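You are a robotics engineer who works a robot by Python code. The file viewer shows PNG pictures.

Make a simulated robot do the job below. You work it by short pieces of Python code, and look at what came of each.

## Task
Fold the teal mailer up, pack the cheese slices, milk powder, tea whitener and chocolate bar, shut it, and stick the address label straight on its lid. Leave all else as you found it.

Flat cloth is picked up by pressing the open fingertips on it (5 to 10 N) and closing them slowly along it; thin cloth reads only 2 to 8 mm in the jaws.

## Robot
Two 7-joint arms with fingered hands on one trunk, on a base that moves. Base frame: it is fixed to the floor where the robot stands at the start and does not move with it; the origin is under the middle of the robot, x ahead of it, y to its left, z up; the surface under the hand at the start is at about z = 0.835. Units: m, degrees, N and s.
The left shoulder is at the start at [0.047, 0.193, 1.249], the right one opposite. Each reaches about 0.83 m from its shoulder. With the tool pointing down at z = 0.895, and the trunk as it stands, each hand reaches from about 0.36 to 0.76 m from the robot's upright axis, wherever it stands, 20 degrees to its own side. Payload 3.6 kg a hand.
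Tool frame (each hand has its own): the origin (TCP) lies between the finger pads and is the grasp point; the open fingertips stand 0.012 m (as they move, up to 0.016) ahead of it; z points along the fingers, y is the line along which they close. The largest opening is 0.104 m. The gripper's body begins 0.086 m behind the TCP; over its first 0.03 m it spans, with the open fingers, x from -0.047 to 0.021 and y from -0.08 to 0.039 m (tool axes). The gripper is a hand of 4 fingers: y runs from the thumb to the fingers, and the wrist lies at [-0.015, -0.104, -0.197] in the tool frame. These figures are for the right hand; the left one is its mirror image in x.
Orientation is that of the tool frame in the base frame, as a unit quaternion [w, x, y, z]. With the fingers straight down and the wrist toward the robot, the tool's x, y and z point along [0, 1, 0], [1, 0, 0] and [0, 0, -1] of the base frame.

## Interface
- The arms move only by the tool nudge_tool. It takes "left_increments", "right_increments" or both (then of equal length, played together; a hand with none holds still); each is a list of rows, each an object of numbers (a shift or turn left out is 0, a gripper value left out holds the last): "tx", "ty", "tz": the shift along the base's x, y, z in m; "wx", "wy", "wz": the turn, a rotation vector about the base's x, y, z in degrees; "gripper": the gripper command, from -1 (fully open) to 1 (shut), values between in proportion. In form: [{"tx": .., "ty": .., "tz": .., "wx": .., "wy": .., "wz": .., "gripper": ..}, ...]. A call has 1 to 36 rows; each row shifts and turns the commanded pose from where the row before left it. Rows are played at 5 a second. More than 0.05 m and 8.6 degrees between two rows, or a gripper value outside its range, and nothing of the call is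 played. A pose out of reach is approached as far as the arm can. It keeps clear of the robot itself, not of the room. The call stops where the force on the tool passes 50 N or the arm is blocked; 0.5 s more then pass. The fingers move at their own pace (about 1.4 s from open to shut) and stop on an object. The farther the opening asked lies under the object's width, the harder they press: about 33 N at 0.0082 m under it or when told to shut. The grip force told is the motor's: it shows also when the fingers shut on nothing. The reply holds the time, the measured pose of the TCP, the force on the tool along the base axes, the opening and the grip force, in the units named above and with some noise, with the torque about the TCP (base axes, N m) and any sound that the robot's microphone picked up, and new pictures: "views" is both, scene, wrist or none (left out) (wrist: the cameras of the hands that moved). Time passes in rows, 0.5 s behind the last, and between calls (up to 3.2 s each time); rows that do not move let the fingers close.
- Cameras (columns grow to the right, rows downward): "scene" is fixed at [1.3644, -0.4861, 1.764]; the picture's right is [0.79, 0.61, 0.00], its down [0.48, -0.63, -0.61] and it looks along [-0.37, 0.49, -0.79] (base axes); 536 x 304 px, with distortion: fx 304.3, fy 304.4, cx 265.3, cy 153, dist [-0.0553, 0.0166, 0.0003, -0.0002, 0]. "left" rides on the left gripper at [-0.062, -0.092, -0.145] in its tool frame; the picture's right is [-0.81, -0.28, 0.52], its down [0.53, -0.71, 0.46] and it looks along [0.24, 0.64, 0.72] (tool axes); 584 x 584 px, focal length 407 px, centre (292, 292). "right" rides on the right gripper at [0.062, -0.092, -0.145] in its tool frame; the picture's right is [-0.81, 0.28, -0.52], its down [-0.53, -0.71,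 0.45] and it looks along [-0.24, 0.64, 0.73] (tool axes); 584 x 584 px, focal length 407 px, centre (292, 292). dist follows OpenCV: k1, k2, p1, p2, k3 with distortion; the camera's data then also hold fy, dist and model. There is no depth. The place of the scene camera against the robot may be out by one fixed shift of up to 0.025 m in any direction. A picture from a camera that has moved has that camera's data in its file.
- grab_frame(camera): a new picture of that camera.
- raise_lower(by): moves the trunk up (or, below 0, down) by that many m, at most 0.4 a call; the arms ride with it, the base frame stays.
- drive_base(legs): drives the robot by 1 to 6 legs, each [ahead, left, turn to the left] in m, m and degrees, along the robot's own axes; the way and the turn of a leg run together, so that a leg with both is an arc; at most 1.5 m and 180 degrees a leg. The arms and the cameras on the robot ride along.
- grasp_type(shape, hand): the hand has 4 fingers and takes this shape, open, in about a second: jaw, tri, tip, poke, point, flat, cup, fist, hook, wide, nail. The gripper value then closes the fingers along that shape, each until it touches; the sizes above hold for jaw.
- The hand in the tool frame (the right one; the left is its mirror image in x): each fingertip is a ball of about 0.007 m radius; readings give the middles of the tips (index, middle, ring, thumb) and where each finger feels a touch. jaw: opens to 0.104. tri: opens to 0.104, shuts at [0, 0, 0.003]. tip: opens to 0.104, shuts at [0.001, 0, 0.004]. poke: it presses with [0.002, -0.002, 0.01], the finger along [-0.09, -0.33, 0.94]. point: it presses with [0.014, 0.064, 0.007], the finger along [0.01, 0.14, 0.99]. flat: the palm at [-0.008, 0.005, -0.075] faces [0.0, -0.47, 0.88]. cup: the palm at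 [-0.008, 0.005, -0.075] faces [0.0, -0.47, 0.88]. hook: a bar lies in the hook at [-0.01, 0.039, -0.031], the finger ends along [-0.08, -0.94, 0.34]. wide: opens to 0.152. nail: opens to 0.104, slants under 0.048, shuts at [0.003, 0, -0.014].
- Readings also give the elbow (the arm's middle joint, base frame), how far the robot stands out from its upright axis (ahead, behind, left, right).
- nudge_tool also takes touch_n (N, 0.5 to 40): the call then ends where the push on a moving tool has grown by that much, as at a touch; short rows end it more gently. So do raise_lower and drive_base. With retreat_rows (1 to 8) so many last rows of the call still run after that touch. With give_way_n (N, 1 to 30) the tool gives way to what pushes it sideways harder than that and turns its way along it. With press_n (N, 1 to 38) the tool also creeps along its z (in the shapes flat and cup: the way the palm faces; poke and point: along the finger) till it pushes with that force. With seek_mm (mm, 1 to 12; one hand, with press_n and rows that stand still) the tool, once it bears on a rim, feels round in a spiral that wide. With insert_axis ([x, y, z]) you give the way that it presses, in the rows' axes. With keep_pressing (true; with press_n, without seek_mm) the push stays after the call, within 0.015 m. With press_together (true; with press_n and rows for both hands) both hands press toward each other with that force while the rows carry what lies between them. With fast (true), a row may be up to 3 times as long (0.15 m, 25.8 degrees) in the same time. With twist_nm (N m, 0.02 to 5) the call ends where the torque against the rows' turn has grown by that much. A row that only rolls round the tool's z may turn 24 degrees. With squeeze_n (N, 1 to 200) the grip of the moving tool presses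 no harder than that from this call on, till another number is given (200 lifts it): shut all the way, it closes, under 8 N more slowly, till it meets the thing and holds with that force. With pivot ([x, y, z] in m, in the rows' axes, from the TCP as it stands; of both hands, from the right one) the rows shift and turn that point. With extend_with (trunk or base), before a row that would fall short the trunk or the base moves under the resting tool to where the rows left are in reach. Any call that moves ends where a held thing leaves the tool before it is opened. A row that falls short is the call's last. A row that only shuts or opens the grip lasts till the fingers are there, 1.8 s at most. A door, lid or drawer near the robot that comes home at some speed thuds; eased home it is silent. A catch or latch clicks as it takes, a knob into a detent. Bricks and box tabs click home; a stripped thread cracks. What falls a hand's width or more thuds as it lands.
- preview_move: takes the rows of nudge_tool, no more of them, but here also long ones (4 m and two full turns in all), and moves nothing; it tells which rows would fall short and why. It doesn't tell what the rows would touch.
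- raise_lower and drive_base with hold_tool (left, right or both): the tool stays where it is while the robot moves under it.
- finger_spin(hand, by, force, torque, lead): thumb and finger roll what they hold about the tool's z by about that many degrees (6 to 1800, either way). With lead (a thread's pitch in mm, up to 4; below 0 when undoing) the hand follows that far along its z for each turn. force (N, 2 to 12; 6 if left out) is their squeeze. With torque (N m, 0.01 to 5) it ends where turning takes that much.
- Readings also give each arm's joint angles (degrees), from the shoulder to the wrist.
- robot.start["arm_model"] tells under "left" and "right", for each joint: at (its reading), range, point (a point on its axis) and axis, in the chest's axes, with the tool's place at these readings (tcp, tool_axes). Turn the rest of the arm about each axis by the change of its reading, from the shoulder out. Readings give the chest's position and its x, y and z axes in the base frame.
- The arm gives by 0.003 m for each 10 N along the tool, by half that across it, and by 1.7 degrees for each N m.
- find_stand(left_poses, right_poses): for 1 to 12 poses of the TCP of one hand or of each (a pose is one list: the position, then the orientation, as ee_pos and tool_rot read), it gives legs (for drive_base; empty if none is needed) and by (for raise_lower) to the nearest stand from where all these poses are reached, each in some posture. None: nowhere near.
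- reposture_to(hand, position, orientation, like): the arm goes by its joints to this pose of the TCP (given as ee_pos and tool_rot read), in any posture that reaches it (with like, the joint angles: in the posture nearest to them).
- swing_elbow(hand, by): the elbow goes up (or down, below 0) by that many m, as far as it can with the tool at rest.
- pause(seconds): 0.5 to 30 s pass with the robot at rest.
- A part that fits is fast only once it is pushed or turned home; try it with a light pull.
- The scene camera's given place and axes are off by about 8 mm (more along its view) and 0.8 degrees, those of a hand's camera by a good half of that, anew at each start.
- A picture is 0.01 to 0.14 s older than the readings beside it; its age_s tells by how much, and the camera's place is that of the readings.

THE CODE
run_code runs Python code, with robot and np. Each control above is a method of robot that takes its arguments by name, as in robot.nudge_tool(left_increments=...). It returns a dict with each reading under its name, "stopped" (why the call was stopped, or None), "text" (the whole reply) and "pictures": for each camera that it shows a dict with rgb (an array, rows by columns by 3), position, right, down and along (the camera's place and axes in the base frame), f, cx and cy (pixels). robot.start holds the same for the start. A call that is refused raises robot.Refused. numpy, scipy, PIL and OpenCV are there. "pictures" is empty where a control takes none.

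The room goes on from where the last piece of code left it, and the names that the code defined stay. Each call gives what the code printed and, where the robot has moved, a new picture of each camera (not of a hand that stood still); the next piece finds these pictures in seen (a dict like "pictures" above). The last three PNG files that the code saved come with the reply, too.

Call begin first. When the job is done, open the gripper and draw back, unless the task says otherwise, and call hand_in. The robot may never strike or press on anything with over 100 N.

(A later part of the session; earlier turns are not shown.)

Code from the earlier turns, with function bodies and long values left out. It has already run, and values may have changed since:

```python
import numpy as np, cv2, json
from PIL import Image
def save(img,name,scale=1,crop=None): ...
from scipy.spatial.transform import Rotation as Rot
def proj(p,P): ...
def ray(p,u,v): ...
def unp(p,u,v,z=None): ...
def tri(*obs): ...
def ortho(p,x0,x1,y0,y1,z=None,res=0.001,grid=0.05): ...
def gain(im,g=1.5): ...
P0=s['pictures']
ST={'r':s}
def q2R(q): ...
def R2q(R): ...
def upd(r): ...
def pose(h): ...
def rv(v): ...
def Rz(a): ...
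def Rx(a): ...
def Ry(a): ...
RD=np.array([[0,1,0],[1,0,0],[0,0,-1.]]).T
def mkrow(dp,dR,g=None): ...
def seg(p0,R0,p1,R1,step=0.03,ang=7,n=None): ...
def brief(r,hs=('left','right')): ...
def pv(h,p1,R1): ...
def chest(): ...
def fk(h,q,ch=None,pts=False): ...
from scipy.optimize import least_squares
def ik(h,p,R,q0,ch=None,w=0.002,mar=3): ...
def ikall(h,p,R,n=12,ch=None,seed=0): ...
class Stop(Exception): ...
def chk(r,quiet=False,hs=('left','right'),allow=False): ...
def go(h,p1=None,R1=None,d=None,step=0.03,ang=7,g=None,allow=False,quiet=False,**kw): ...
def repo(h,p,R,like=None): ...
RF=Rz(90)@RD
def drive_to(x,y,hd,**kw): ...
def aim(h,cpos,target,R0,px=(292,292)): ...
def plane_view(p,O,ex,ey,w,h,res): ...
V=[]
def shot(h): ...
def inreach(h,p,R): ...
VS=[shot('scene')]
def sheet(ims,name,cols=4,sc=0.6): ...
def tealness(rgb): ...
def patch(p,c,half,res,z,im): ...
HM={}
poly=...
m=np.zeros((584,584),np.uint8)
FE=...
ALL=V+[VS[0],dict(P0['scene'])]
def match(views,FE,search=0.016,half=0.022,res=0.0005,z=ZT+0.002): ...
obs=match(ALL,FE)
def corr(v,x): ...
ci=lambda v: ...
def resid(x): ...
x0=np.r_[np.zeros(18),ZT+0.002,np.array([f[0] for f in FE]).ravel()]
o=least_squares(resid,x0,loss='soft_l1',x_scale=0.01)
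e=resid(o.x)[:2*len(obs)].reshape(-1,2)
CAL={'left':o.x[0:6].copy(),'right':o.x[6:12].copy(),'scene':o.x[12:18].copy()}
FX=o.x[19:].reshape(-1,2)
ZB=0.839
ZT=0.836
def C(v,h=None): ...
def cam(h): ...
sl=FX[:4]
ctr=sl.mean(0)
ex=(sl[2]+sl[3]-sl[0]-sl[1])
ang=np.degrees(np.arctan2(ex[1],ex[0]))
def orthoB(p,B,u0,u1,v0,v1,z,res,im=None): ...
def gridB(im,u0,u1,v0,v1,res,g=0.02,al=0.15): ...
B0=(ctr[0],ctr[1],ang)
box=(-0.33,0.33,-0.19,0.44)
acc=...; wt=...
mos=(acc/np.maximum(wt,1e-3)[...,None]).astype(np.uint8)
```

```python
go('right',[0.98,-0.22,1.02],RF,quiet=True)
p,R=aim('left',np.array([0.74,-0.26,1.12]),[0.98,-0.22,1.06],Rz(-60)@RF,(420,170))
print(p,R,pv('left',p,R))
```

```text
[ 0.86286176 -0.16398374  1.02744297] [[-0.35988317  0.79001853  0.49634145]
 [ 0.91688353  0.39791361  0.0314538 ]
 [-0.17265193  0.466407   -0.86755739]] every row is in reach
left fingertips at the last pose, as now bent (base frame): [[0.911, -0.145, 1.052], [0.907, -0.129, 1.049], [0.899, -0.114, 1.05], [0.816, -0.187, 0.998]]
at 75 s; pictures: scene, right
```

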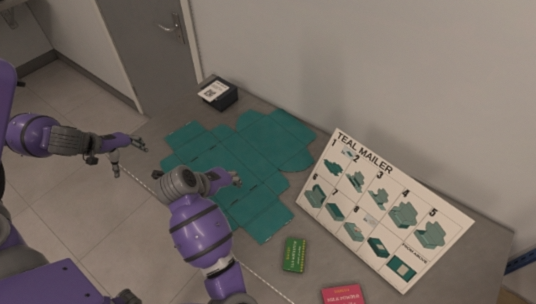

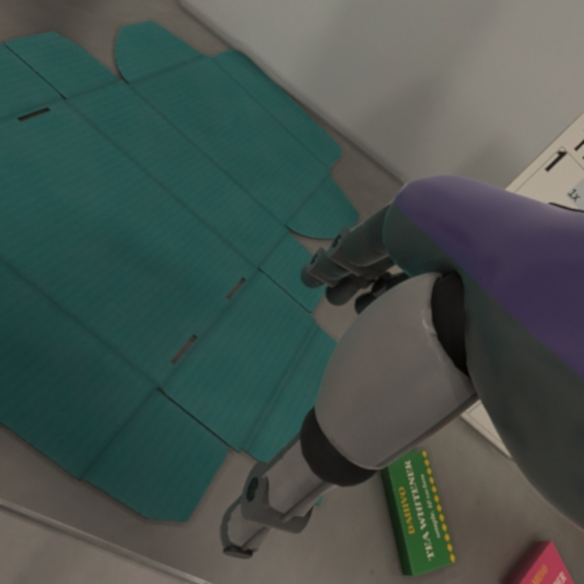

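```python
p,R=aim('left',np.array([0.71,-0.25,1.10]),[0.98,-0.22,1.06],Rz(-60)@RF,(420,170))
go('left',p,R)
def grip(h,g,n=1,**kw):
    return chk(robot.nudge_tool(**{h+'_increments':[{'gripper':float(g)}]*n},**kw),True)
def shape(h,sh): return chk(robot.grasp_type(shape=sh,hand=h),True)
SH={};ims=[]
for sh,gs in [('jaw',[-1,0.2,1]),('nail',[-1,0.1,0.6,1]),('tip',[1]),('poke',[-1]),('point',[-1]),('flat',[-1]),('hook',[-1])]:
    shape('right',sh)
    for g in gs:
        r=grip('right',g); r=chk(robot.pause(seconds=0.5),True)
        c=cam('left'); SH[sh,g]=(c,pose('right'),r['right_fingertips'])
        print(sh,g,r['right_grip_width'],r['right_fingertips'])
        p,R=pose('right')
        im=gain(plane_view(c,p+R@np.array([0,0.13,-0.16]),-R[:,1],R[:,2],0.24,0.2,0.0006),1.7)
        for t in r['right_fingertips']: cv2.circle(im,(int((0.13-t[1])/0.0006),int((t[2]+0.16)/0.0006)),2,(255,0,0),-1)
        cv2.circle(im,(int(0.13/0.0006),int(0.16/0.0006)),3,(0,255,0),-1)
        cv2.putText(im,f'{sh} {g}',(5,20),0,0.6,(255,255,0),1); ims.append(im)
shape('right','jaw')
sheet(ims,'a.png',4,1)
```

```text
L p [ 0.8439 -0.1583  1.0172] F [0.8, 0.4, 0.3] T [0.0, -0.01, 0.03] w 0.1038 gf 0.1 J [70.0, 38.5, -52.9, 87.9, 114.5, -47.2, -46.6]
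  > left joints allow a turn about the tool's z of: [130.0, -20.0]
  > stops so far: 1
jaw -1 0.1037 [[0.0063, 0.0576, 0.0036], [-0.011, 0.0587, 0.004], [-0.0286, 0.0596, 0.0001], [0.0007, -0.0582, 0.0025]]
jaw 0.2 0.0405 [[0.0062, 0.0277, 0.0034], [-0.0108, 0.0283, 0.0043], [-0.0268, 0.0282, 0.0003], [0.0002, -0.0299, 0.003]]
jaw 1 0.0 [[0.0065, 0.0042, 0.0035], [-0.0101, 0.0022, 0.003], [-0.0265, 0.0038, -0.0004], [-0.0009, 0.0011, 0.0013]]
nail -1 0.0971 [[-0.0005, 0.0567, 0.0031], [-0.009, -0.0041, -0.047], [-0.0255, -0.0066, -0.0555], [-0.0002, -0.0591, 0.0018]]
nail 0.1 0.0464 [[0.0009, 0.0297, -0.0135], [-0.009, -0.0041, -0.047], [-0.0257, -0.0067, -0.0551], [0.0016, -0.0308, -0.0147]]
nail 0.6 0.0212 [[0.002, 0.0179, -0.013], [-0.0081, -0.0035, -0.0468], [-0.0259, -0.0063, -0.0559], [0.0017, -0.019, -0.0154]]
nail 1 0.0 [[0.0055, 0.0028, -0.0138], [-0.0088, -0.0042, -0.0516], [-0.0261, -0.0073, -0.06], [0.0005, -0.0065, -0.0162]]
tip 1 0.0002 [[0.0016, 0.0021, 0.0043], [-0.0084, -0.004, -0.0503], [-0.0247, -0.0074, -0.0593], [-0.004, -0.0027, 0.0028]]
poke -1 0.0002 [[0.0032, -0.0087, 0.0004], [-0.0086, -0.0032, -0.0473], [-0.0247, -0.0075, -0.0557], [0.0157, 0.0095, -0.0395]]
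point -1 0.096 [[0.0142, 0.062, -0.0003], [-0.009, -0.007, -0.0575], [-0.0247, -0.0097, -0.0635], [0.0178, 0.0313, -0.0274]]
flat -1 0.096 [[0.0121, 0.0959, -0.0248], [-0.0098, 0.1061, -0.0191], [-0.0316, 0.0986, -0.0237], [0.0399, 0.0559, -0.046]]
hook -1 0.0398 [[0.0085, 0.0333, -0.0171], [-0.0106, 0.0371, -0.01], [-0.0276, 0.0306, -0.0152], [0.0501, 0.0494, -0.0415]]
at 109 s; pictures: scene, right, left, a.png
```

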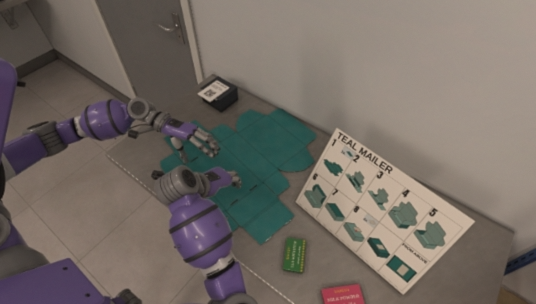

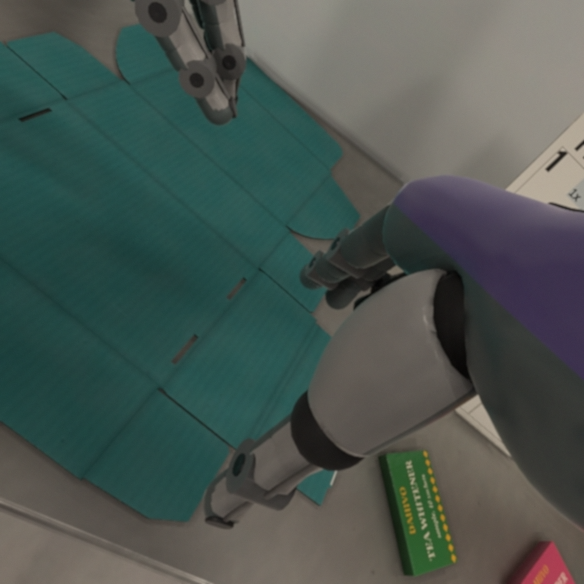

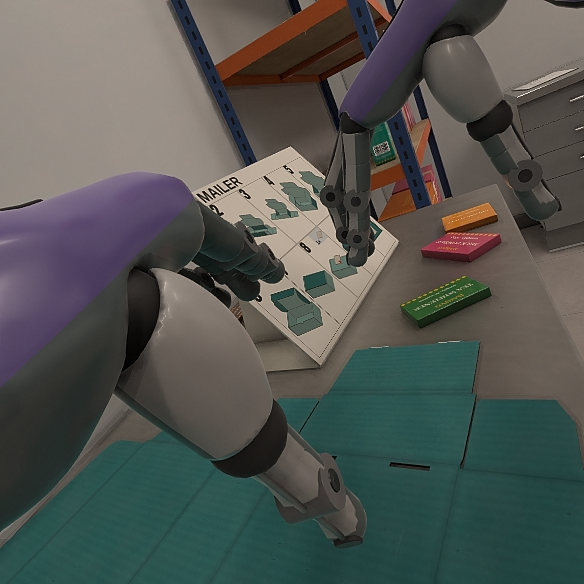

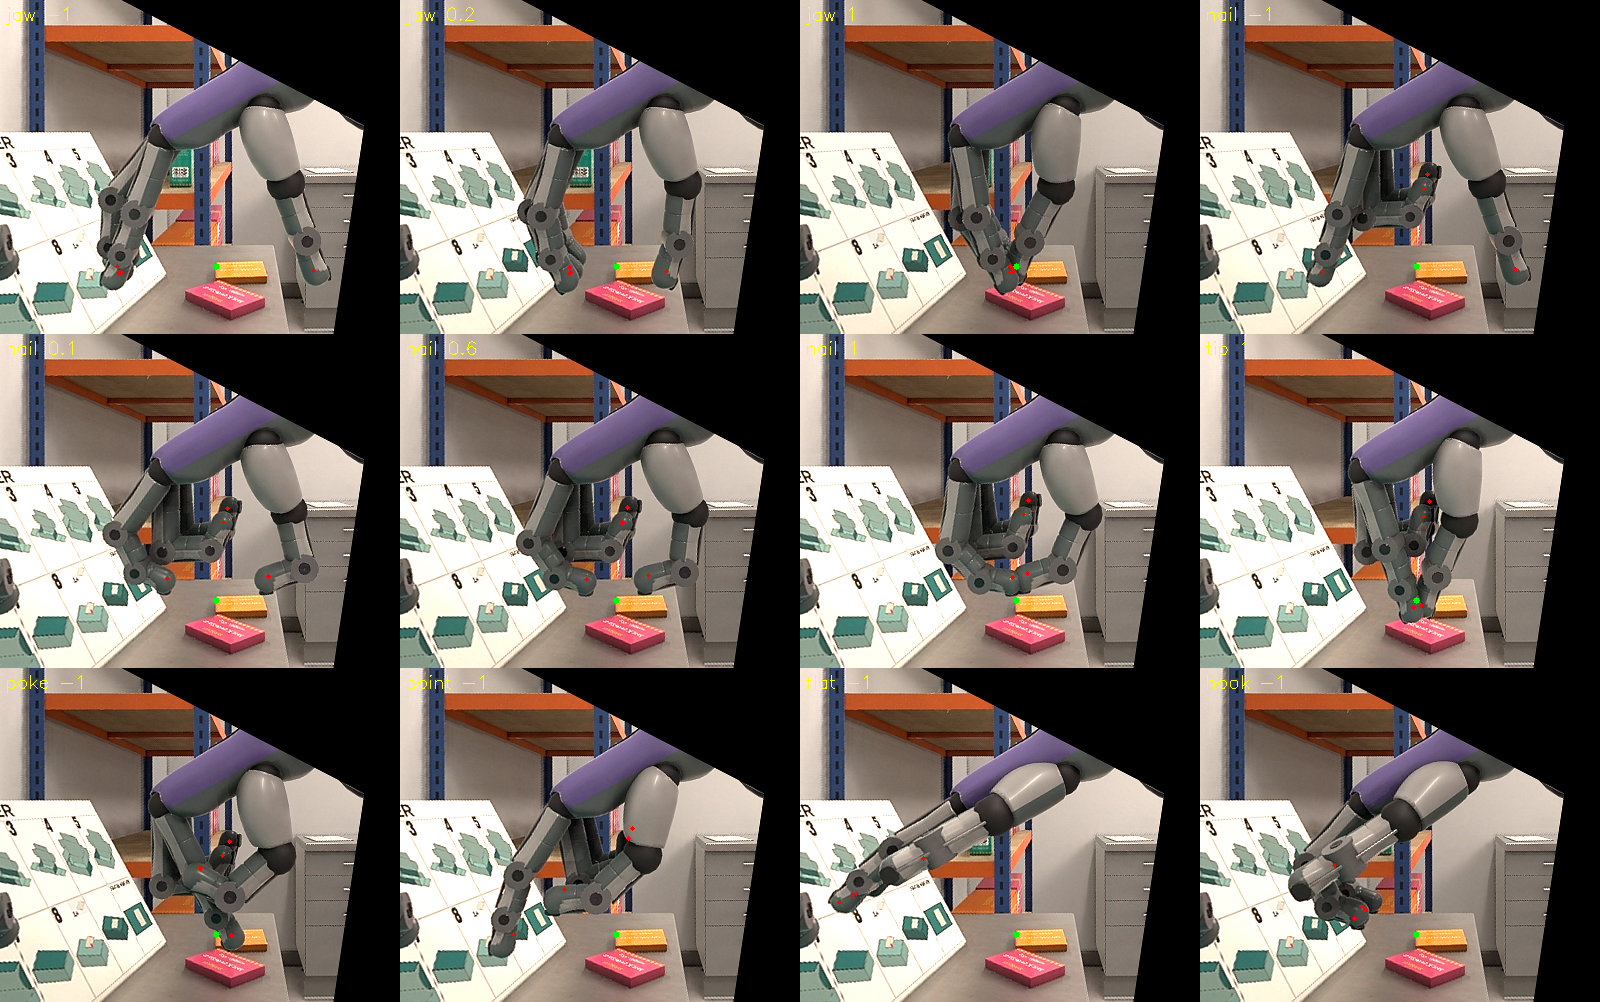

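```python
ims=[]
for key in [('nail',0.1),('nail',0.6),('jaw',-1),('jaw',0.2)]:
    c,(p,R),tips=SH[key]
    res=0.00018
    im=gain(plane_view(c,p+R@np.array([0,0.075,-0.06]),-R[:,1],R[:,2],0.15,0.08,res),1.9)
    im=gridB(im,-0.075,0.075,-0.02,0.06,res,0.01,0.2)
    for t in tips: cv2.circle(im,(int((0.075-t[1])/res),int((t[2]+0.06)/res)),int(0.007/res),(255,0,0),1)
    ims.append(im)
sheet(ims,'a.png',2,1)
```

```text
at 109 s; pictures: a.png
```

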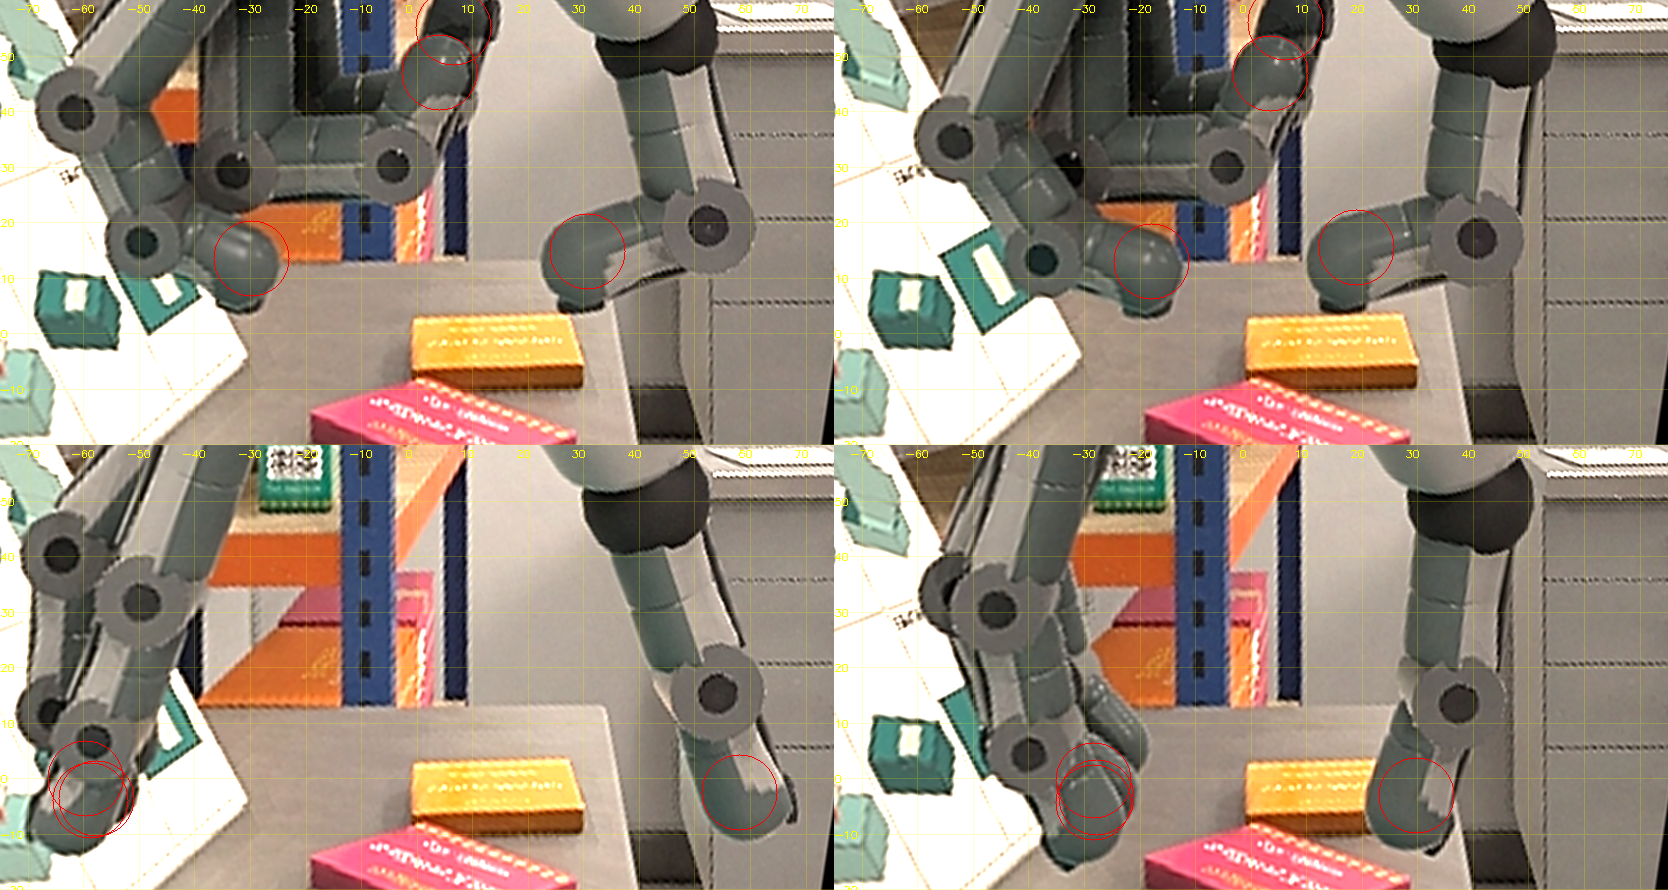

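```python
B=[ctr[0],ctr[1]+0.0008,-10.05]
def W(u,v,z=0,b=None):
    b=b or B; return Rz(b[2])@np.array([u,v,0])/1000+[b[0],b[1],ZT+z/1000]
def Wi(P,b=None):
    b=b or B; return (np.asarray(P,float)-[b[0],b[1],ZT])@Rz(b[2])*1000
def TO(yaw,pitch=0,roll=0,b=None):
    "tool y along box direction yaw (0=+u, 90=+v); pitch>0 swings the fingertips toward tool +y; roll turns about the horizontal y"
    b=b or B; return Rz(b[2]+yaw)@Rx(roll)@Ry(-pitch)@RD
def tips(h,box=True):
    p,R=pose(h); P=np.array(ST['r'][h+'_fingertips'])@R.T+p
    return np.round(Wi(P),1) if box else P
go('right',[1.10,-0.28,1.05],RF,quiet=True)
grip('left',-1)
print(pv('left',W(0,0,60),TO(10)))
go('left',W(0,0,60),TO(10))
r=go('left',W(0,0,5),step=0.005,touch_n=2.5,allow=True)
print(tips('left'))
```

```text
every row is in reach
left fingertips at the last pose, as now bent (base frame): [[0.903, -0.088, 0.895], [0.904, -0.071, 0.894], [0.905, -0.054, 0.897], [0.786, -0.082, 0.896]]
L p [ 0.8427 -0.0838  0.898 ] F [0.4, 0.2, -0.2] T [0.01, 0.02, -0.03] w 0.1038 gf 0.1 J [88.6, 7.7, -67.1, 32.4, 98.5, -71.0, -76.2]
  > left joints allow a turn about the tool's z of: [0.0, -160.0]
  > stops so far: 1
L p [ 0.8452 -0.0824  0.865 ] F [-0.3, 0.5, -0.1] T [-0.02, 0.02, -0.02] w 0.1038 gf 0.1 J [90.4, -3.9, -66.8, 6.7, 102.4, -70.7, -91.5]
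  > left hand out of reach, approached as far as the arm can: row 8 (row 8: the arm is stretched; short by 0.005 m and 0.0 degrees)
  > left joints allow a turn about the tool's z of: [0.0, 0.0]
  > stops so far: 1
[[ 59.7   2.6  26.6]
 [ 58.4  19.2  24.9]
 [ 55.6  35.8  29.4]
 [-56.  -12.2  26.4]]
at 115 s; pictures: scene, right, left
```

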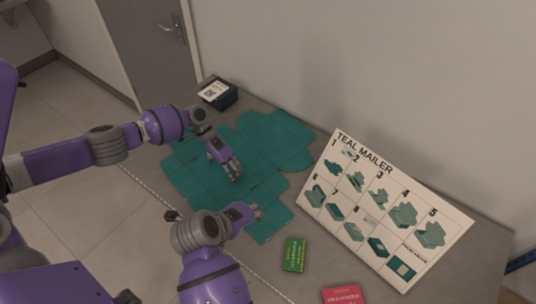

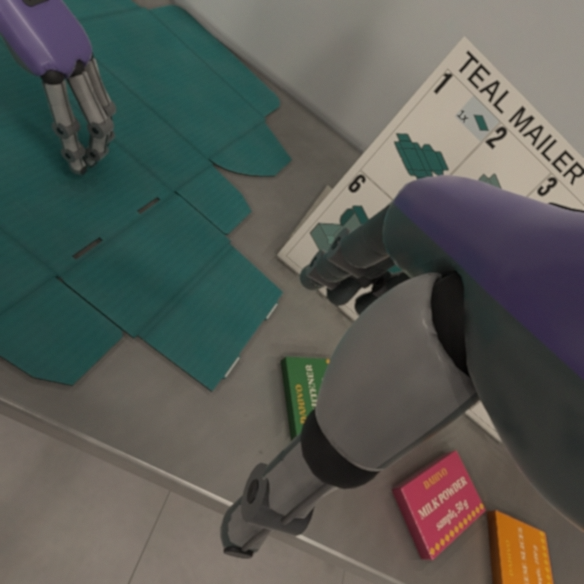

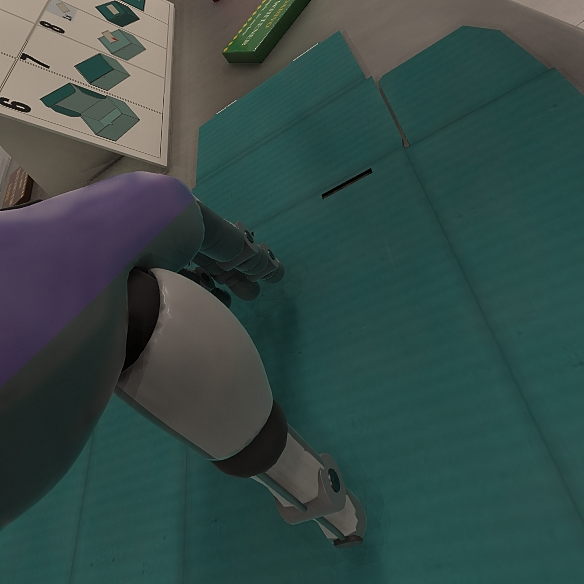

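```python
go('left',d=[0,-0.10,0.08],quiet=True)
drive_to(0.83,-0.575,90)
print(ST['r']['chest position'],ST['r']['chest axes'])
go('left',W(0,0,40),TO(10))
r=go('left',W(0,0,5),step=0.005,touch_n=2.5,allow=True)
print(tips('left'),r['left_elbow'])
```

```text
base [0.8307, -0.58, 90.0] [0.569, 0.26, 0.397, 0.552]
[0.8304, -0.5496, 1.2552] [[-0.0037, 0.9406, -0.3395], [-1.0, -0.004, -0.0001], [-0.0015, 0.3395, 0.9406]]
L p [ 0.8406 -0.0799  0.8752] F [0.7, -0.7, 0.1] T [0.0, 0.02, 0.02] w 0.1038 gf 0.0 J [79.1, 24.0, -73.5, 76.6, 89.5, -59.6, -49.4]
  > left joints allow a turn about the tool's z of: [60.0, -210.0]
  > stops so far: 1
L p [ 0.8462 -0.0809  0.8496] F [-0.2, 0.0, 0.0] T [0.02, -0.07, -0.05] w 0.1033 gf 0.1 J [76.8, 22.1, -73.5, 73.0, 88.7, -57.8, -52.2]
STOPPED: stopped in row 7 (left hand): the force on the tool changed by as much as was asked; the commanded pose now lies on the row's line, as far along as the tool got
  > left_touch: [-, [0.007, 0.062, 0.0116], -, -]
  > left joints allow a turn about the tool's z of: [50.0, -170.0]
  > stops so far: 1
  > stopped in row 7 (left hand): the force on the tool changed by as much as was asked; the commanded pose now lies on the row's line, as far along as the tool got
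[[ 60.4   4.1  11.2]
 [ 59.1  20.7   9.7]
 [ 56.4  37.3  14.3]
 [-55.3 -10.3  11. ]] [0.5458, -0.277, 1.0906]
at 122 s; pictures: scene, right, left
```

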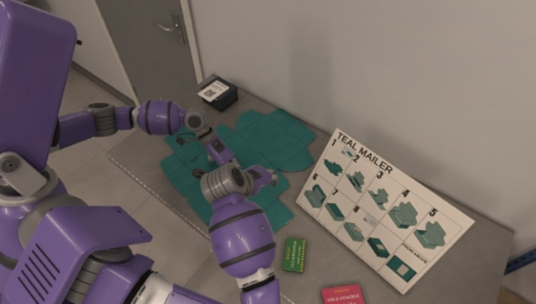

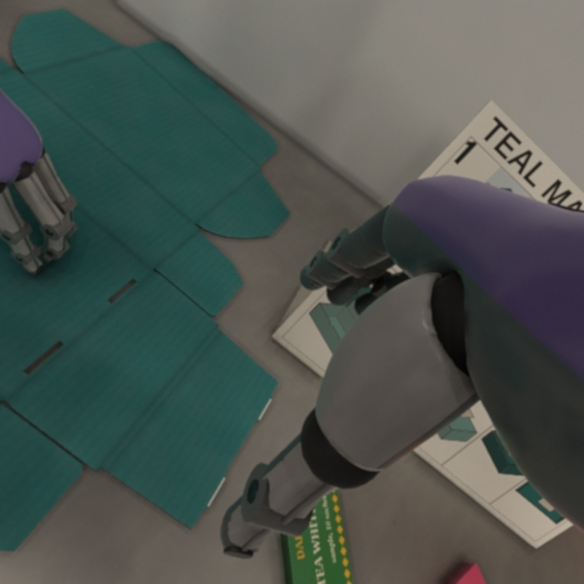

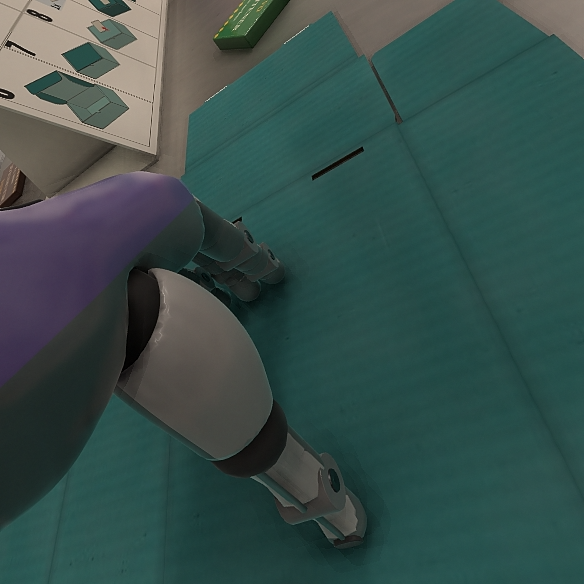

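```python
p,R=pose('left')
piv=W(0,0,3)-p
n=14; dp=np.array([0.825-B[0],-0.16-B[1],0])
rows=[{}]*4+[dict(tx=dp[0]/n,ty=dp[1]/n,wz=10.05/n)]*n+[{}]*2
rows=[{k:float(v) for k,v in r_.items()} or {'tx':0.0} for r_ in rows]
r=chk(robot.nudge_tool(left_increments=rows,press_n=7,pivot=[float(a) for a in piv]),hs=('left',))
print(tips('left'))
c=cam('right');c2=cam('left');c3=cam('scene')
save(gain(ortho(c3,0.45,1.25,-0.40,0.40,z=ZB,res=0.001),1.6),'a.png')
```

```text
L p [ 0.8303 -0.1585  0.8487] F [0.3, 2.7, 7.7] T [0.17, -0.44, 0.14] w 0.0982 gf 0.1 J [69.5, 35.6, -75.2, 100.7, 70.6, -50.1, -23.5]
  > left_mean force: [0.56, 2.83, 7.51]
  > left_touch: [-, [0.0079, 0.0614, 0.0129], -, -]
  > right_mean force: [0.03, 0.08, 0.26]
  > left joints allow a turn about the tool's z of: [160.0, -150.0]
  > stops so far: 1
[[  56.5  -64.7   11.1]
 [  51.3  -49.1    9.9]
 [  46.6  -32.8   14.3]
 [ -55.9 -100.1   10.6]]
at 126 s; pictures: scene, left, a.png
```

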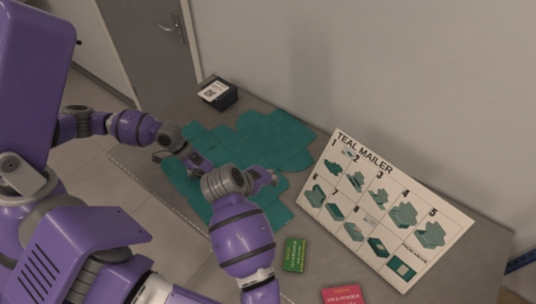

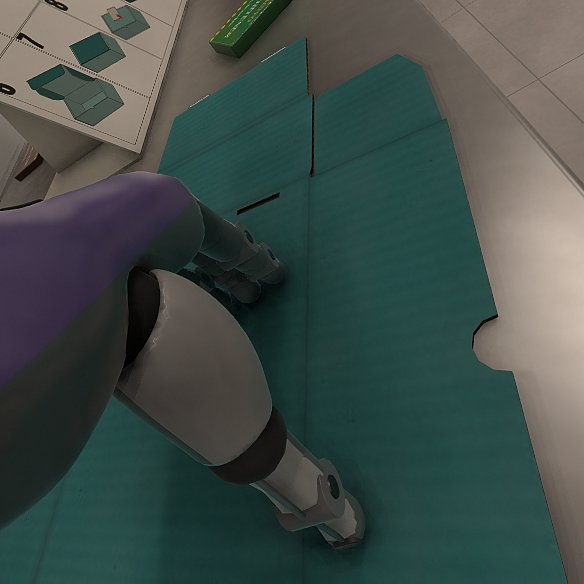

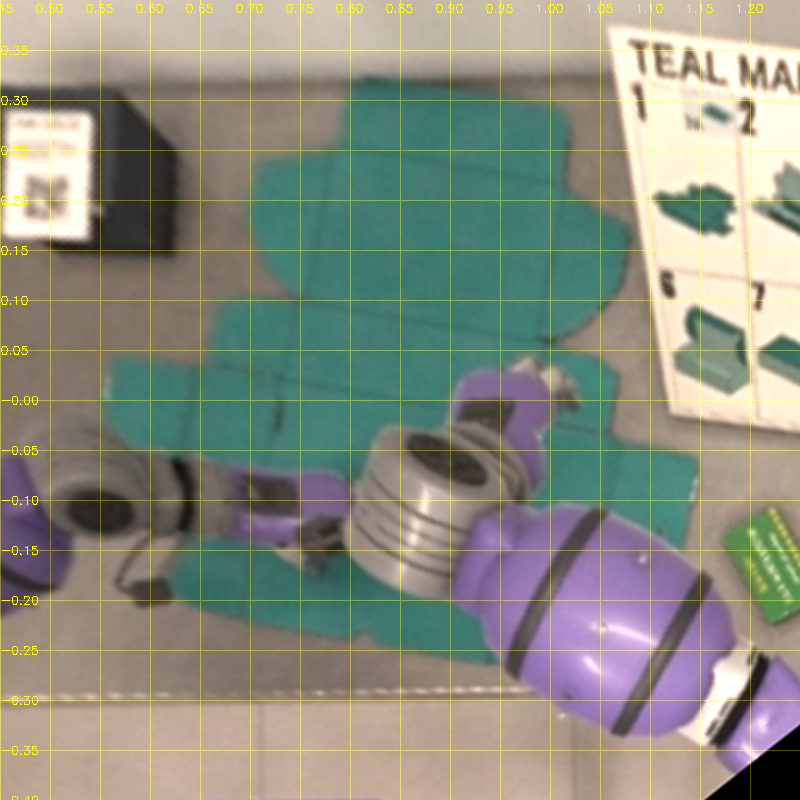

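```python
go('left',d=[0,0,0.03],quiet=True)
r=shape('left','wide'); grip('left',-1); r=chk(robot.pause(seconds=0.5),True); print(r['left_fingertips'])
go('left',W(0,0,25),TO(0),quiet=True)
r=go('left',W(0,0,-15),step=0.005,touch_n=2.5,allow=True)
print(tips('left'))
def still(n): return [{'tx':0.0}]*n
r=chk(robot.nudge_tool(left_increments=still(6),press_n=7),hs=('left',))
print(tips('left'))
```

```text
[[-0.0062, 0.0832, -0.0158], [0.0112, 0.0829, -0.0134], [0.0274, 0.0841, -0.0167], [-0.0003, -0.0835, -0.0144]]
L p [ 0.8422 -0.0772  0.8318] F [0.1, 1.8, 1.8] T [0.02, -0.08, 0.0] w 0.1518 gf 0.0 J [76.2, 17.2, -71.4, 62.1, 93.0, -64.4, -68.7]
STOPPED: stopped in row 8 (left hand): the force on the tool changed by as much as was asked; the commanded pose now lies on the row's line, as far along as the tool got
  > left_touch: [-, [0.0089, 0.0882, -0.0061], -, -]
  > left joints allow a turn about the tool's z of: [40.0, -200.0]
  > stops so far: 1
  > stopped in row 8 (left hand): the force on the tool changed by as much as was asked; the commanded pose now lies on the row's line, as far along as the tool got
[[ 81.1  -3.6  11.8]
 [ 81.9  13.    9.1]
 [ 82.   30.   12.5]
 [-86.5   2.3  11. ]]
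L p [ 0.8426 -0.0773  0.8311] F [-0.8, 0.7, 7.3] T [0.01, -0.31, -0.02] w 0.1518 gf 0.1 J [75.8, 17.4, -71.0, 62.1, 93.1, -64.0, -69.2]
  > left_mean force: [-1.04, 0.68, 5.27]
  > left_touch: [-, [0.008, 0.0877, -0.0067], -, [0.0005, -0.0839, -0.0087]]
  > right_mean force: [0.31, 0.07, 0.02]
  > left joints allow a turn about the tool's z of: [30.0, -200.0]
  > stops so far: 1
[[ 81.4  -3.6  11.8]
 [ 82.8  13.6   9.4]
 [ 82.2  30.   12.8]
 [-85.9   1.8   8.9]]
at 133 s; pictures: scene, left
```

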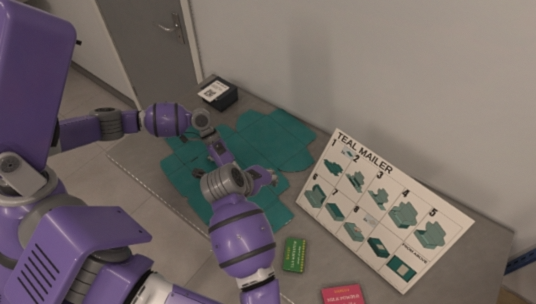

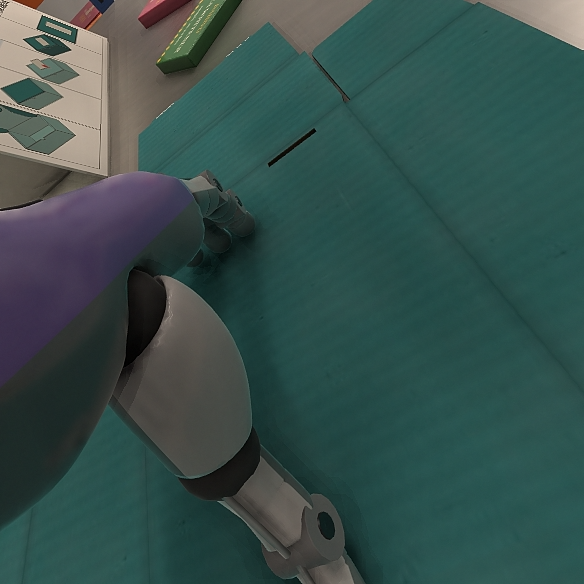

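```python
c0=cam('left')
r=chk(robot.nudge_tool(left_increments=[{'ty':-0.004}]*5+still(2),press_n=7),hs=('left',))
c1=cam('left')
sheet([gain(c0['rgb'],1.6),gain(c1['rgb'],1.6)],'a.png',2,1)
```

```text
L p [ 0.8429 -0.0958  0.8301] F [0.2, 3.0, 7.4] T [-0.03, -0.37, 0.16] w 0.1517 gf 0.0 J [74.2, 20.4, -71.5, 69.4, 91.2, -62.4, -64.7]
  > left_mean force: [-0.51, 2.64, 7.13]
  > left_touch: [-, [0.0087, 0.0873, -0.0066], -, [-0.0008, -0.0844, -0.0091]]
  > right_mean force: [-0.44, -0.31, -0.22]
  > left joints allow a turn about the tool's z of: [50.0, -190.0]
  > stops so far: 1
at 135 s; pictures: scene, left, a.png
```

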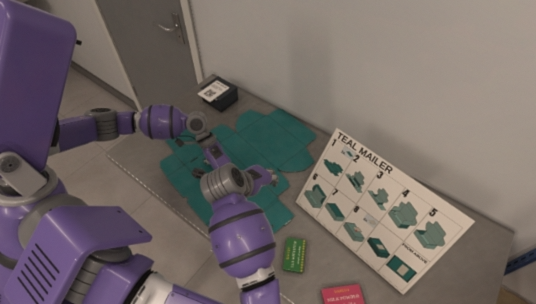

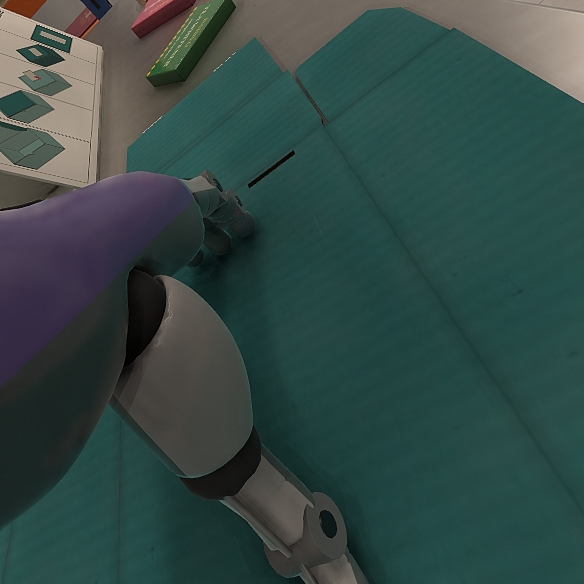

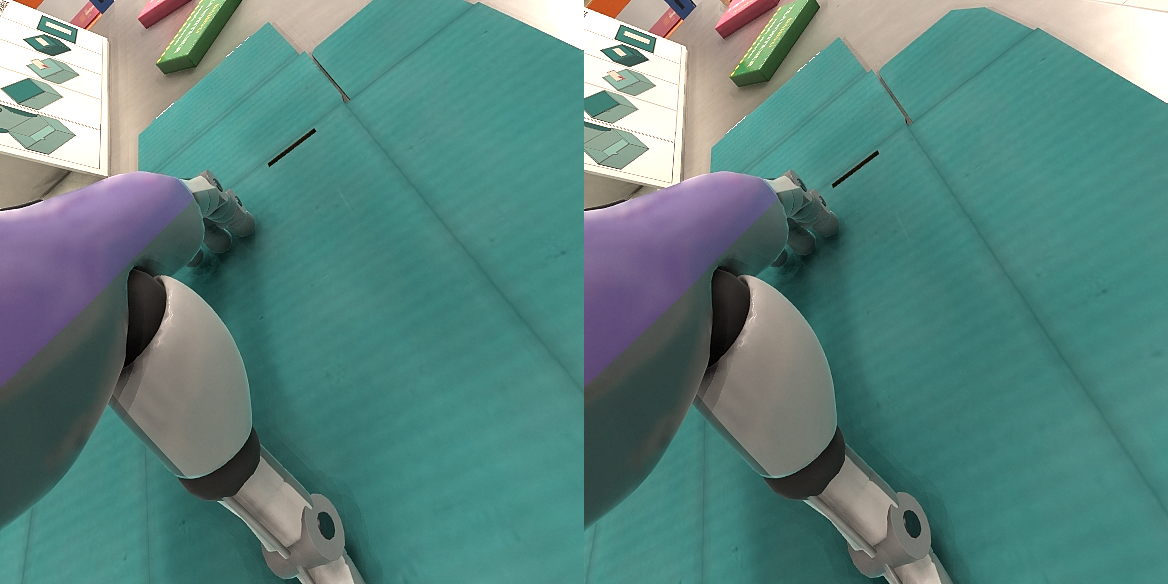

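```python
go('left',d=[0,0,0.05],quiet=True)
r=shape('left','point'); r=chk(robot.pause(seconds=0.5),True); print(r['left_fingertips'])
def tipgo(h,i,P,R,**kw):
    t=np.array(ST['r'][h+'_fingertips'][i]); return go(h,np.array(P)-R@t,R,**kw)
tipgo('left',0,W(-50,10,30),TO(0),quiet=True)
r=go('left',d=[0,0,-0.03],step=0.005,touch_n=2.5,allow=True,quiet=True)
r=chk(robot.nudge_tool(left_increments=still(8),press_n=10,keep_pressing=True),hs=('left',))
print(tips('left'))
shape('right','nail'); grip('right',0.1); r=chk(robot.pause(seconds=0.5),True); print(r['right_fingertips'],r['right_grip_width'])
R=TO(90,5); t=np.array(r['right_fingertips'][3]); print(pv('right',W(70,-177,40)-R@t,R))
```

```text
[[-0.0141, 0.0627, 0.0004], [0.0104, -0.0071, -0.0574], [0.0251, -0.0108, -0.0621], [-0.0185, 0.0314, -0.0272]]
L p [ 0.7392 -0.0352  0.8438] F [-0.8, -0.4, 1.5] T [-0.06, -0.08, -0.04] w 0.096 gf 0.1 J [79.1, 22.0, -66.1, 49.8, 99.0, -73.8, -85.2]
STOPPED: stopped in row 7 (left hand): the force on the tool changed by as much as was asked; the commanded pose now lies on the row's line, as far along as the tool got
  > left_touch: [[-0.0143, 0.0628, 0.0049], -, -, -]
  > left joints allow a turn about the tool's z of: [20.0, -210.0]
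  > stops so far: 1
  > stopped in row 7 (left hand): the force on the tool changed by as much as was asked; the commanded pose now lies on the row's line, as far along as the tool got
L p [ 0.7391 -0.0351  0.8418] F [-1.5, 0.8, 9.0] T [-0.27, -0.57, -0.11] w 0.096 gf 0.1 J [78.9, 21.5, -65.5, 48.4, 99.6, -74.0, -86.4]
  > left_mean force: [-2.36, -0.1, 7.73]
  > left_still pressing with: 10
  > left_touch: [[-0.0163, 0.067, 0.0041], -, -, -]
  > right_mean force: [-0.02, 0.02, -0.11]
  > left joints allow a turn about the tool's z of: [20.0, -210.0]
  > stops so far: 1
[[ -48.6   11.3    6.5]
 [-119.1   36.5   63. ]
 [-122.8   51.3   67.6]
 [ -80.2    7.3   33.7]]
[[0.0013, 0.0294, -0.0149], [-0.0095, -0.0039, -0.0465], [-0.0246, -0.0068, -0.0547], [0.0014, -0.0312, -0.0153]] 0.0462
right hand would fall short: row 2, 3 (row 2: joint 4 at its end (1 is at the shoulder); short by 0.033 m and 2.0 degrees; another posture of the arm reaches the last pose; with extend_with the robot looks for a place from which the rows are in reach)
right fingertips at the last pose, as now bent (base frame): [[0.893, -0.205, 0.881], [0.896, -0.242, 0.911], [0.911, -0.25, 0.919], [0.882, -0.265, 0.877]]
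at 146 s; pictures: scene, right, left
```

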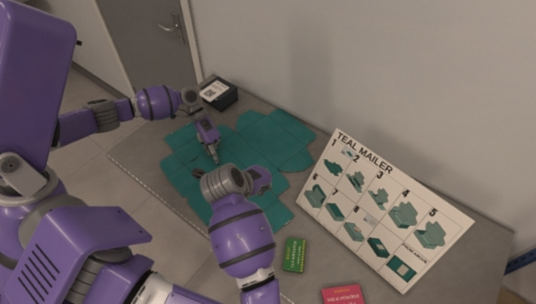

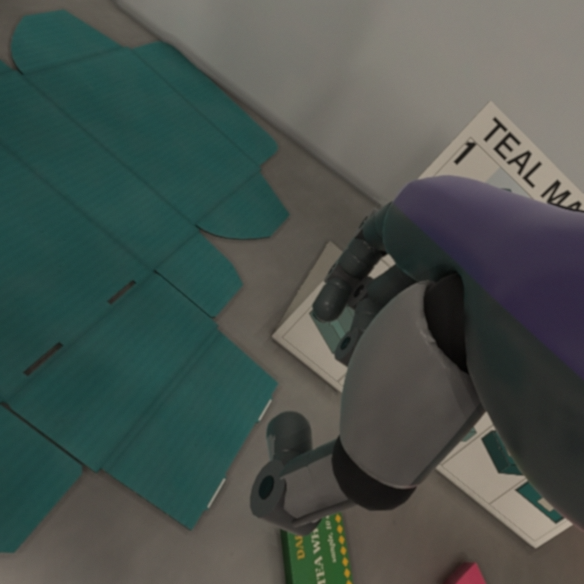

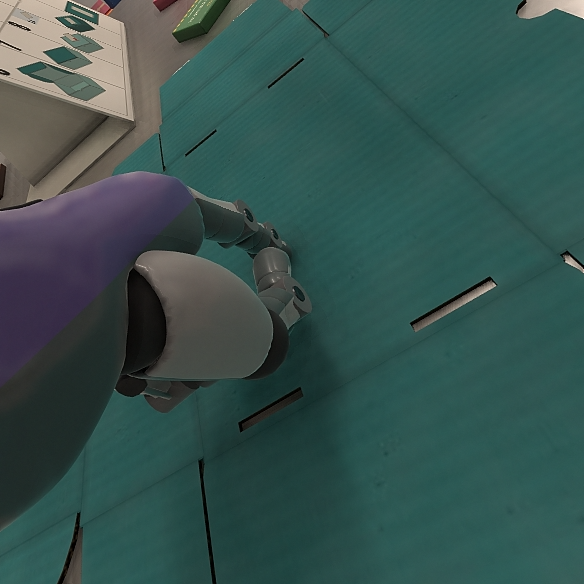

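```python
def rows_for(h,wps,step=0.03,ang=7,start=None):
    p0,R0=start or pose(h); rows=[]
    for p1,R1 in wps:
        p1=np.array(p1,float); rows+=seg(p0,R0,p1,R1,step,ang); p0,R0=p1,R1
    return rows
def pvw(h,wps):
    rows=rows_for(h,wps,0.05,8)
    if len(rows)>36: rows=rows_for(h,wps,0.1,16)
    return robot.preview_move(**{h+'_increments':rows})['text'].split('\n')[0]
def path(h,wps,step=0.03,ang=7,check=True,allow=False,quiet=False,**kw):
    if check:
        t=pvw(h,wps)
        if not t.startswith('every row'): raise Stop('preview: '+t)
    rows=rows_for(h,wps,step,ang)
    for i in range(0,len(rows),36):
        r=robot.nudge_tool(**{h+'_increments':rows[i:i+36]},**kw)
        chk(r,quiet or i+36<len(rows),(h,),allow)
        if r.get('stopped'): break
    return r
def TP(h,i,P,R): return (np.array(P)-R@np.array(ST['r'][h+'_fingertips'][i]),R)
R=TO(90,5)
for u in (70,100):
  print(pvw('right',[TP('right',3,W(150,-110,80),R),TP('right',3,W(u,-177,30),R),TP('right',3,W(u,-177,10),R)]))
  print(pvw('right',[TP('right',3,W(150,-110,80),R),TP('right',3,W(u,-177,30),R),TP('right',3,W(u,-140,60),R),TP('right',3,W(u,-60,70),R)]))
print(pose('right'),ST['r']['right_elbow'])
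```

```text
every row is in reach
every row is in reach
every row is in reach
every row is in reach
(array([ 1.0706, -0.1721,  1.0497]), array([[-0.999982  , -0.00599995,  0.        ],
       [-0.00599995,  0.999982  ,  0.        ],
       [-0.        ,  0.        , -1.        ]])) [1.3083, -0.4358, 1.1572]
at 146 s; pictures: scene
```

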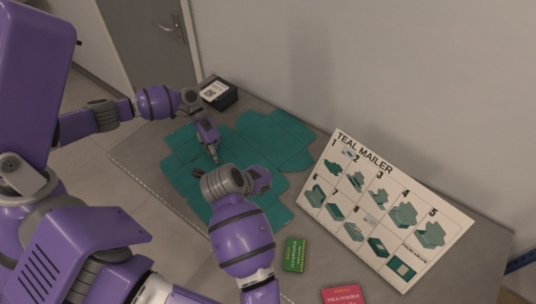

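```python
R=TO(90,5)
path('right',[TP('right',3,W(150,-110,80),R),TP('right',3,W(80,-177,25),R)],quiet=True)
r=tipgo('right',3,W(80,-177,22),R)
r=go('right',d=[0,0,-0.02],step=0.003,touch_n=1.5,allow=True)
print(tips('right'))
c=cam('right'); save(gain(c['rgb'],1.7),'a.png',3,(150,260,450,584))
```

```text
R p [ 0.8982 -0.2351  0.8458] F [-0.3, -0.4, -1.2] T [0.02, 0.0, -0.01] w 0.0462 gf 0.1 J [36.2, 31.6, -66.9, 130.4, -14.5, -98.9, 76.6]
  > left_still pressing with: 10
  > left_touch: [[-0.0154, 0.0655, 0.0045], -, -, -]
  > right joints allow a turn about the tool's z of: [50.0, -320.0]
  > stops so far: 1
R p [ 0.899  -0.2377  0.8309] F [0.7, -0.3, 0.9] T [0.02, 0.0, 0.01] w 0.0463 gf 0.0 J [35.0, 31.9, -67.3, 128.3, -15.6, -96.3, 77.6]
STOPPED: stopped in row 7 (right hand): the force on the tool changed by as much as was asked; the commanded pose now lies on the row's line, as far along as the tool got
  > left_still pressing with: 10
  > left_touch: [[-0.0161, 0.0658, 0.0048], -, -, -]
  > right_touch: [-, -, -, [-0.0026, -0.0312, -0.0071]]
  > right joints allow a turn about the tool's z of: [50.0, -320.0]
  > stops so far: 1
  > stopped in row 7 (right hand): the force on the tool changed by as much as was asked; the commanded pose now lies on the row's line, as far along as the tool got
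[[  80.4 -117.8   12.4]
 [  91.1 -153.8   40.9]
 [ 106.2 -157.4   48.9]
 [  80.5 -178.2    7.3]]
at 152 s; pictures: scene, right, a.png
```

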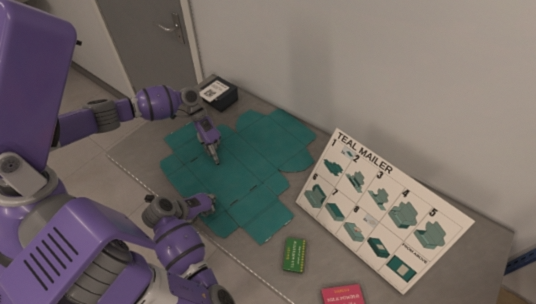

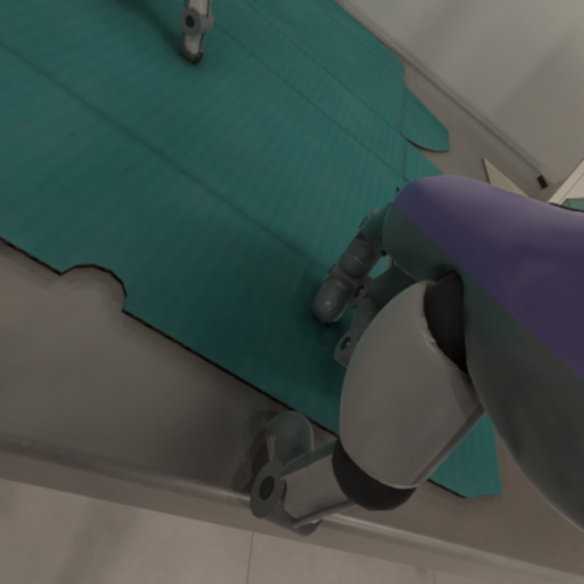

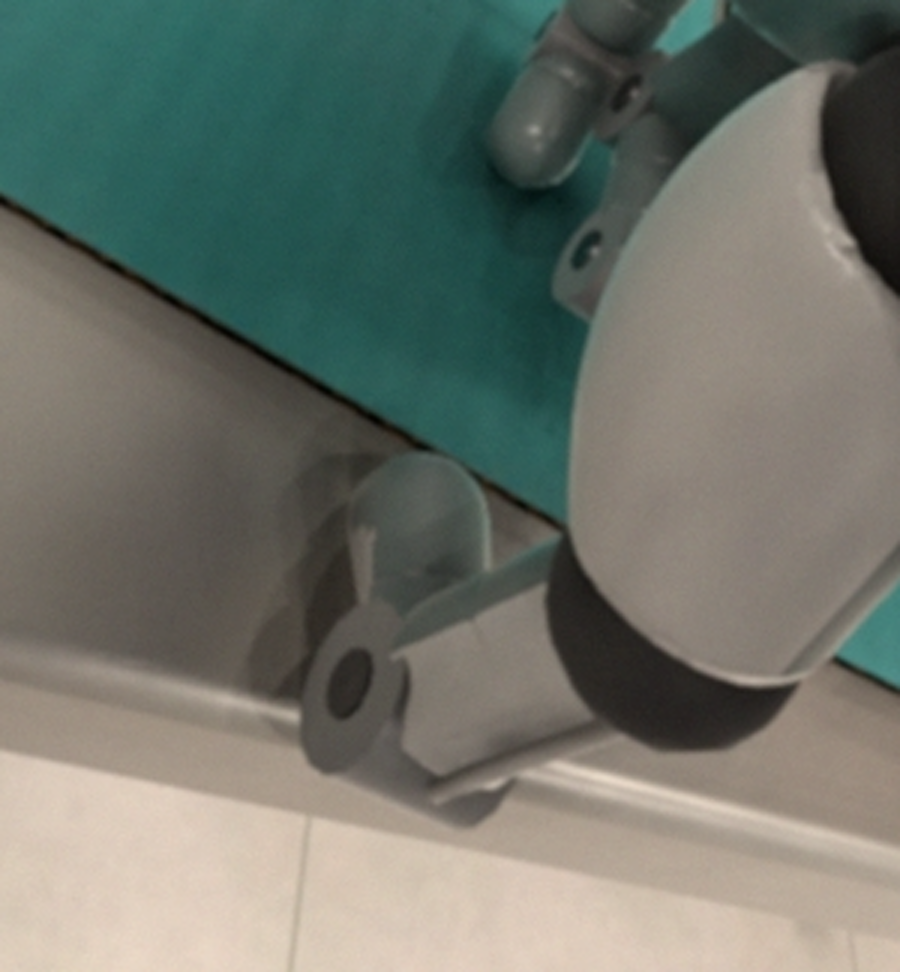

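```python
def dB(du=0,dv=0,dz=0,b=None):
    b=b or B; d=Rz(b[2])@np.array([du,dv,dz])/1000; return dict(tx=float(d[0]),ty=float(d[1]),tz=float(d[2]))
def Fb(r,h):
    f=r.get(h+'_mean force',r[h+'_wrist_force']); return np.round(np.array(f)@Rz(B[2]),1)
ims=[]
for k in range(5):
    r=chk(robot.nudge_tool(right_increments=[dB(0,1.5)]*2+still(3),press_n=2),True)
    print(tips('right')[[0,3]].tolist(),Fb(r,'right'),r.get('right_touch'),Fb(r,'left'))
    ims.append(gain(cam('right')['rgb'][260:560,120:420],1.7))
    if abs(Fb(r,'right')[1])>4: break
sheet(ims,'a.png',3,1.5)
```

```text
[[81.1, -115.5, 12.9], [81.2, -175.9, 8.0]] [ 0.6 -1.1  2.5] [None, None, None, [-0.002, -0.0304, -0.006]] [-2.4 -0.5  9.8]
[[81.4, -111.4, 12.4], [82.3, -171.3, 7.1]] [0.5 0.2 1.4] [None, None, None, [-0.0026, -0.0306, -0.0068]] [-2.1 -0.5  9.4]
[[81.7, -108.2, 13.5], [82.0, -169.2, 6.2]] [ 0.8 -2.5  1.9] [None, None, None, [-0.0009, -0.0278, -0.0078]] [-2.  -0.4  9.7]
[[81.3, -106.7, 13.5], [81.7, -166.6, 8.8]] [ 0.8 -4.3  1.3] [None, None, None, [-0.0012, -0.0263, -0.0064]] [-1.4  0.4  8.8]
at 157 s; pictures: scene, right, left, a.png
```

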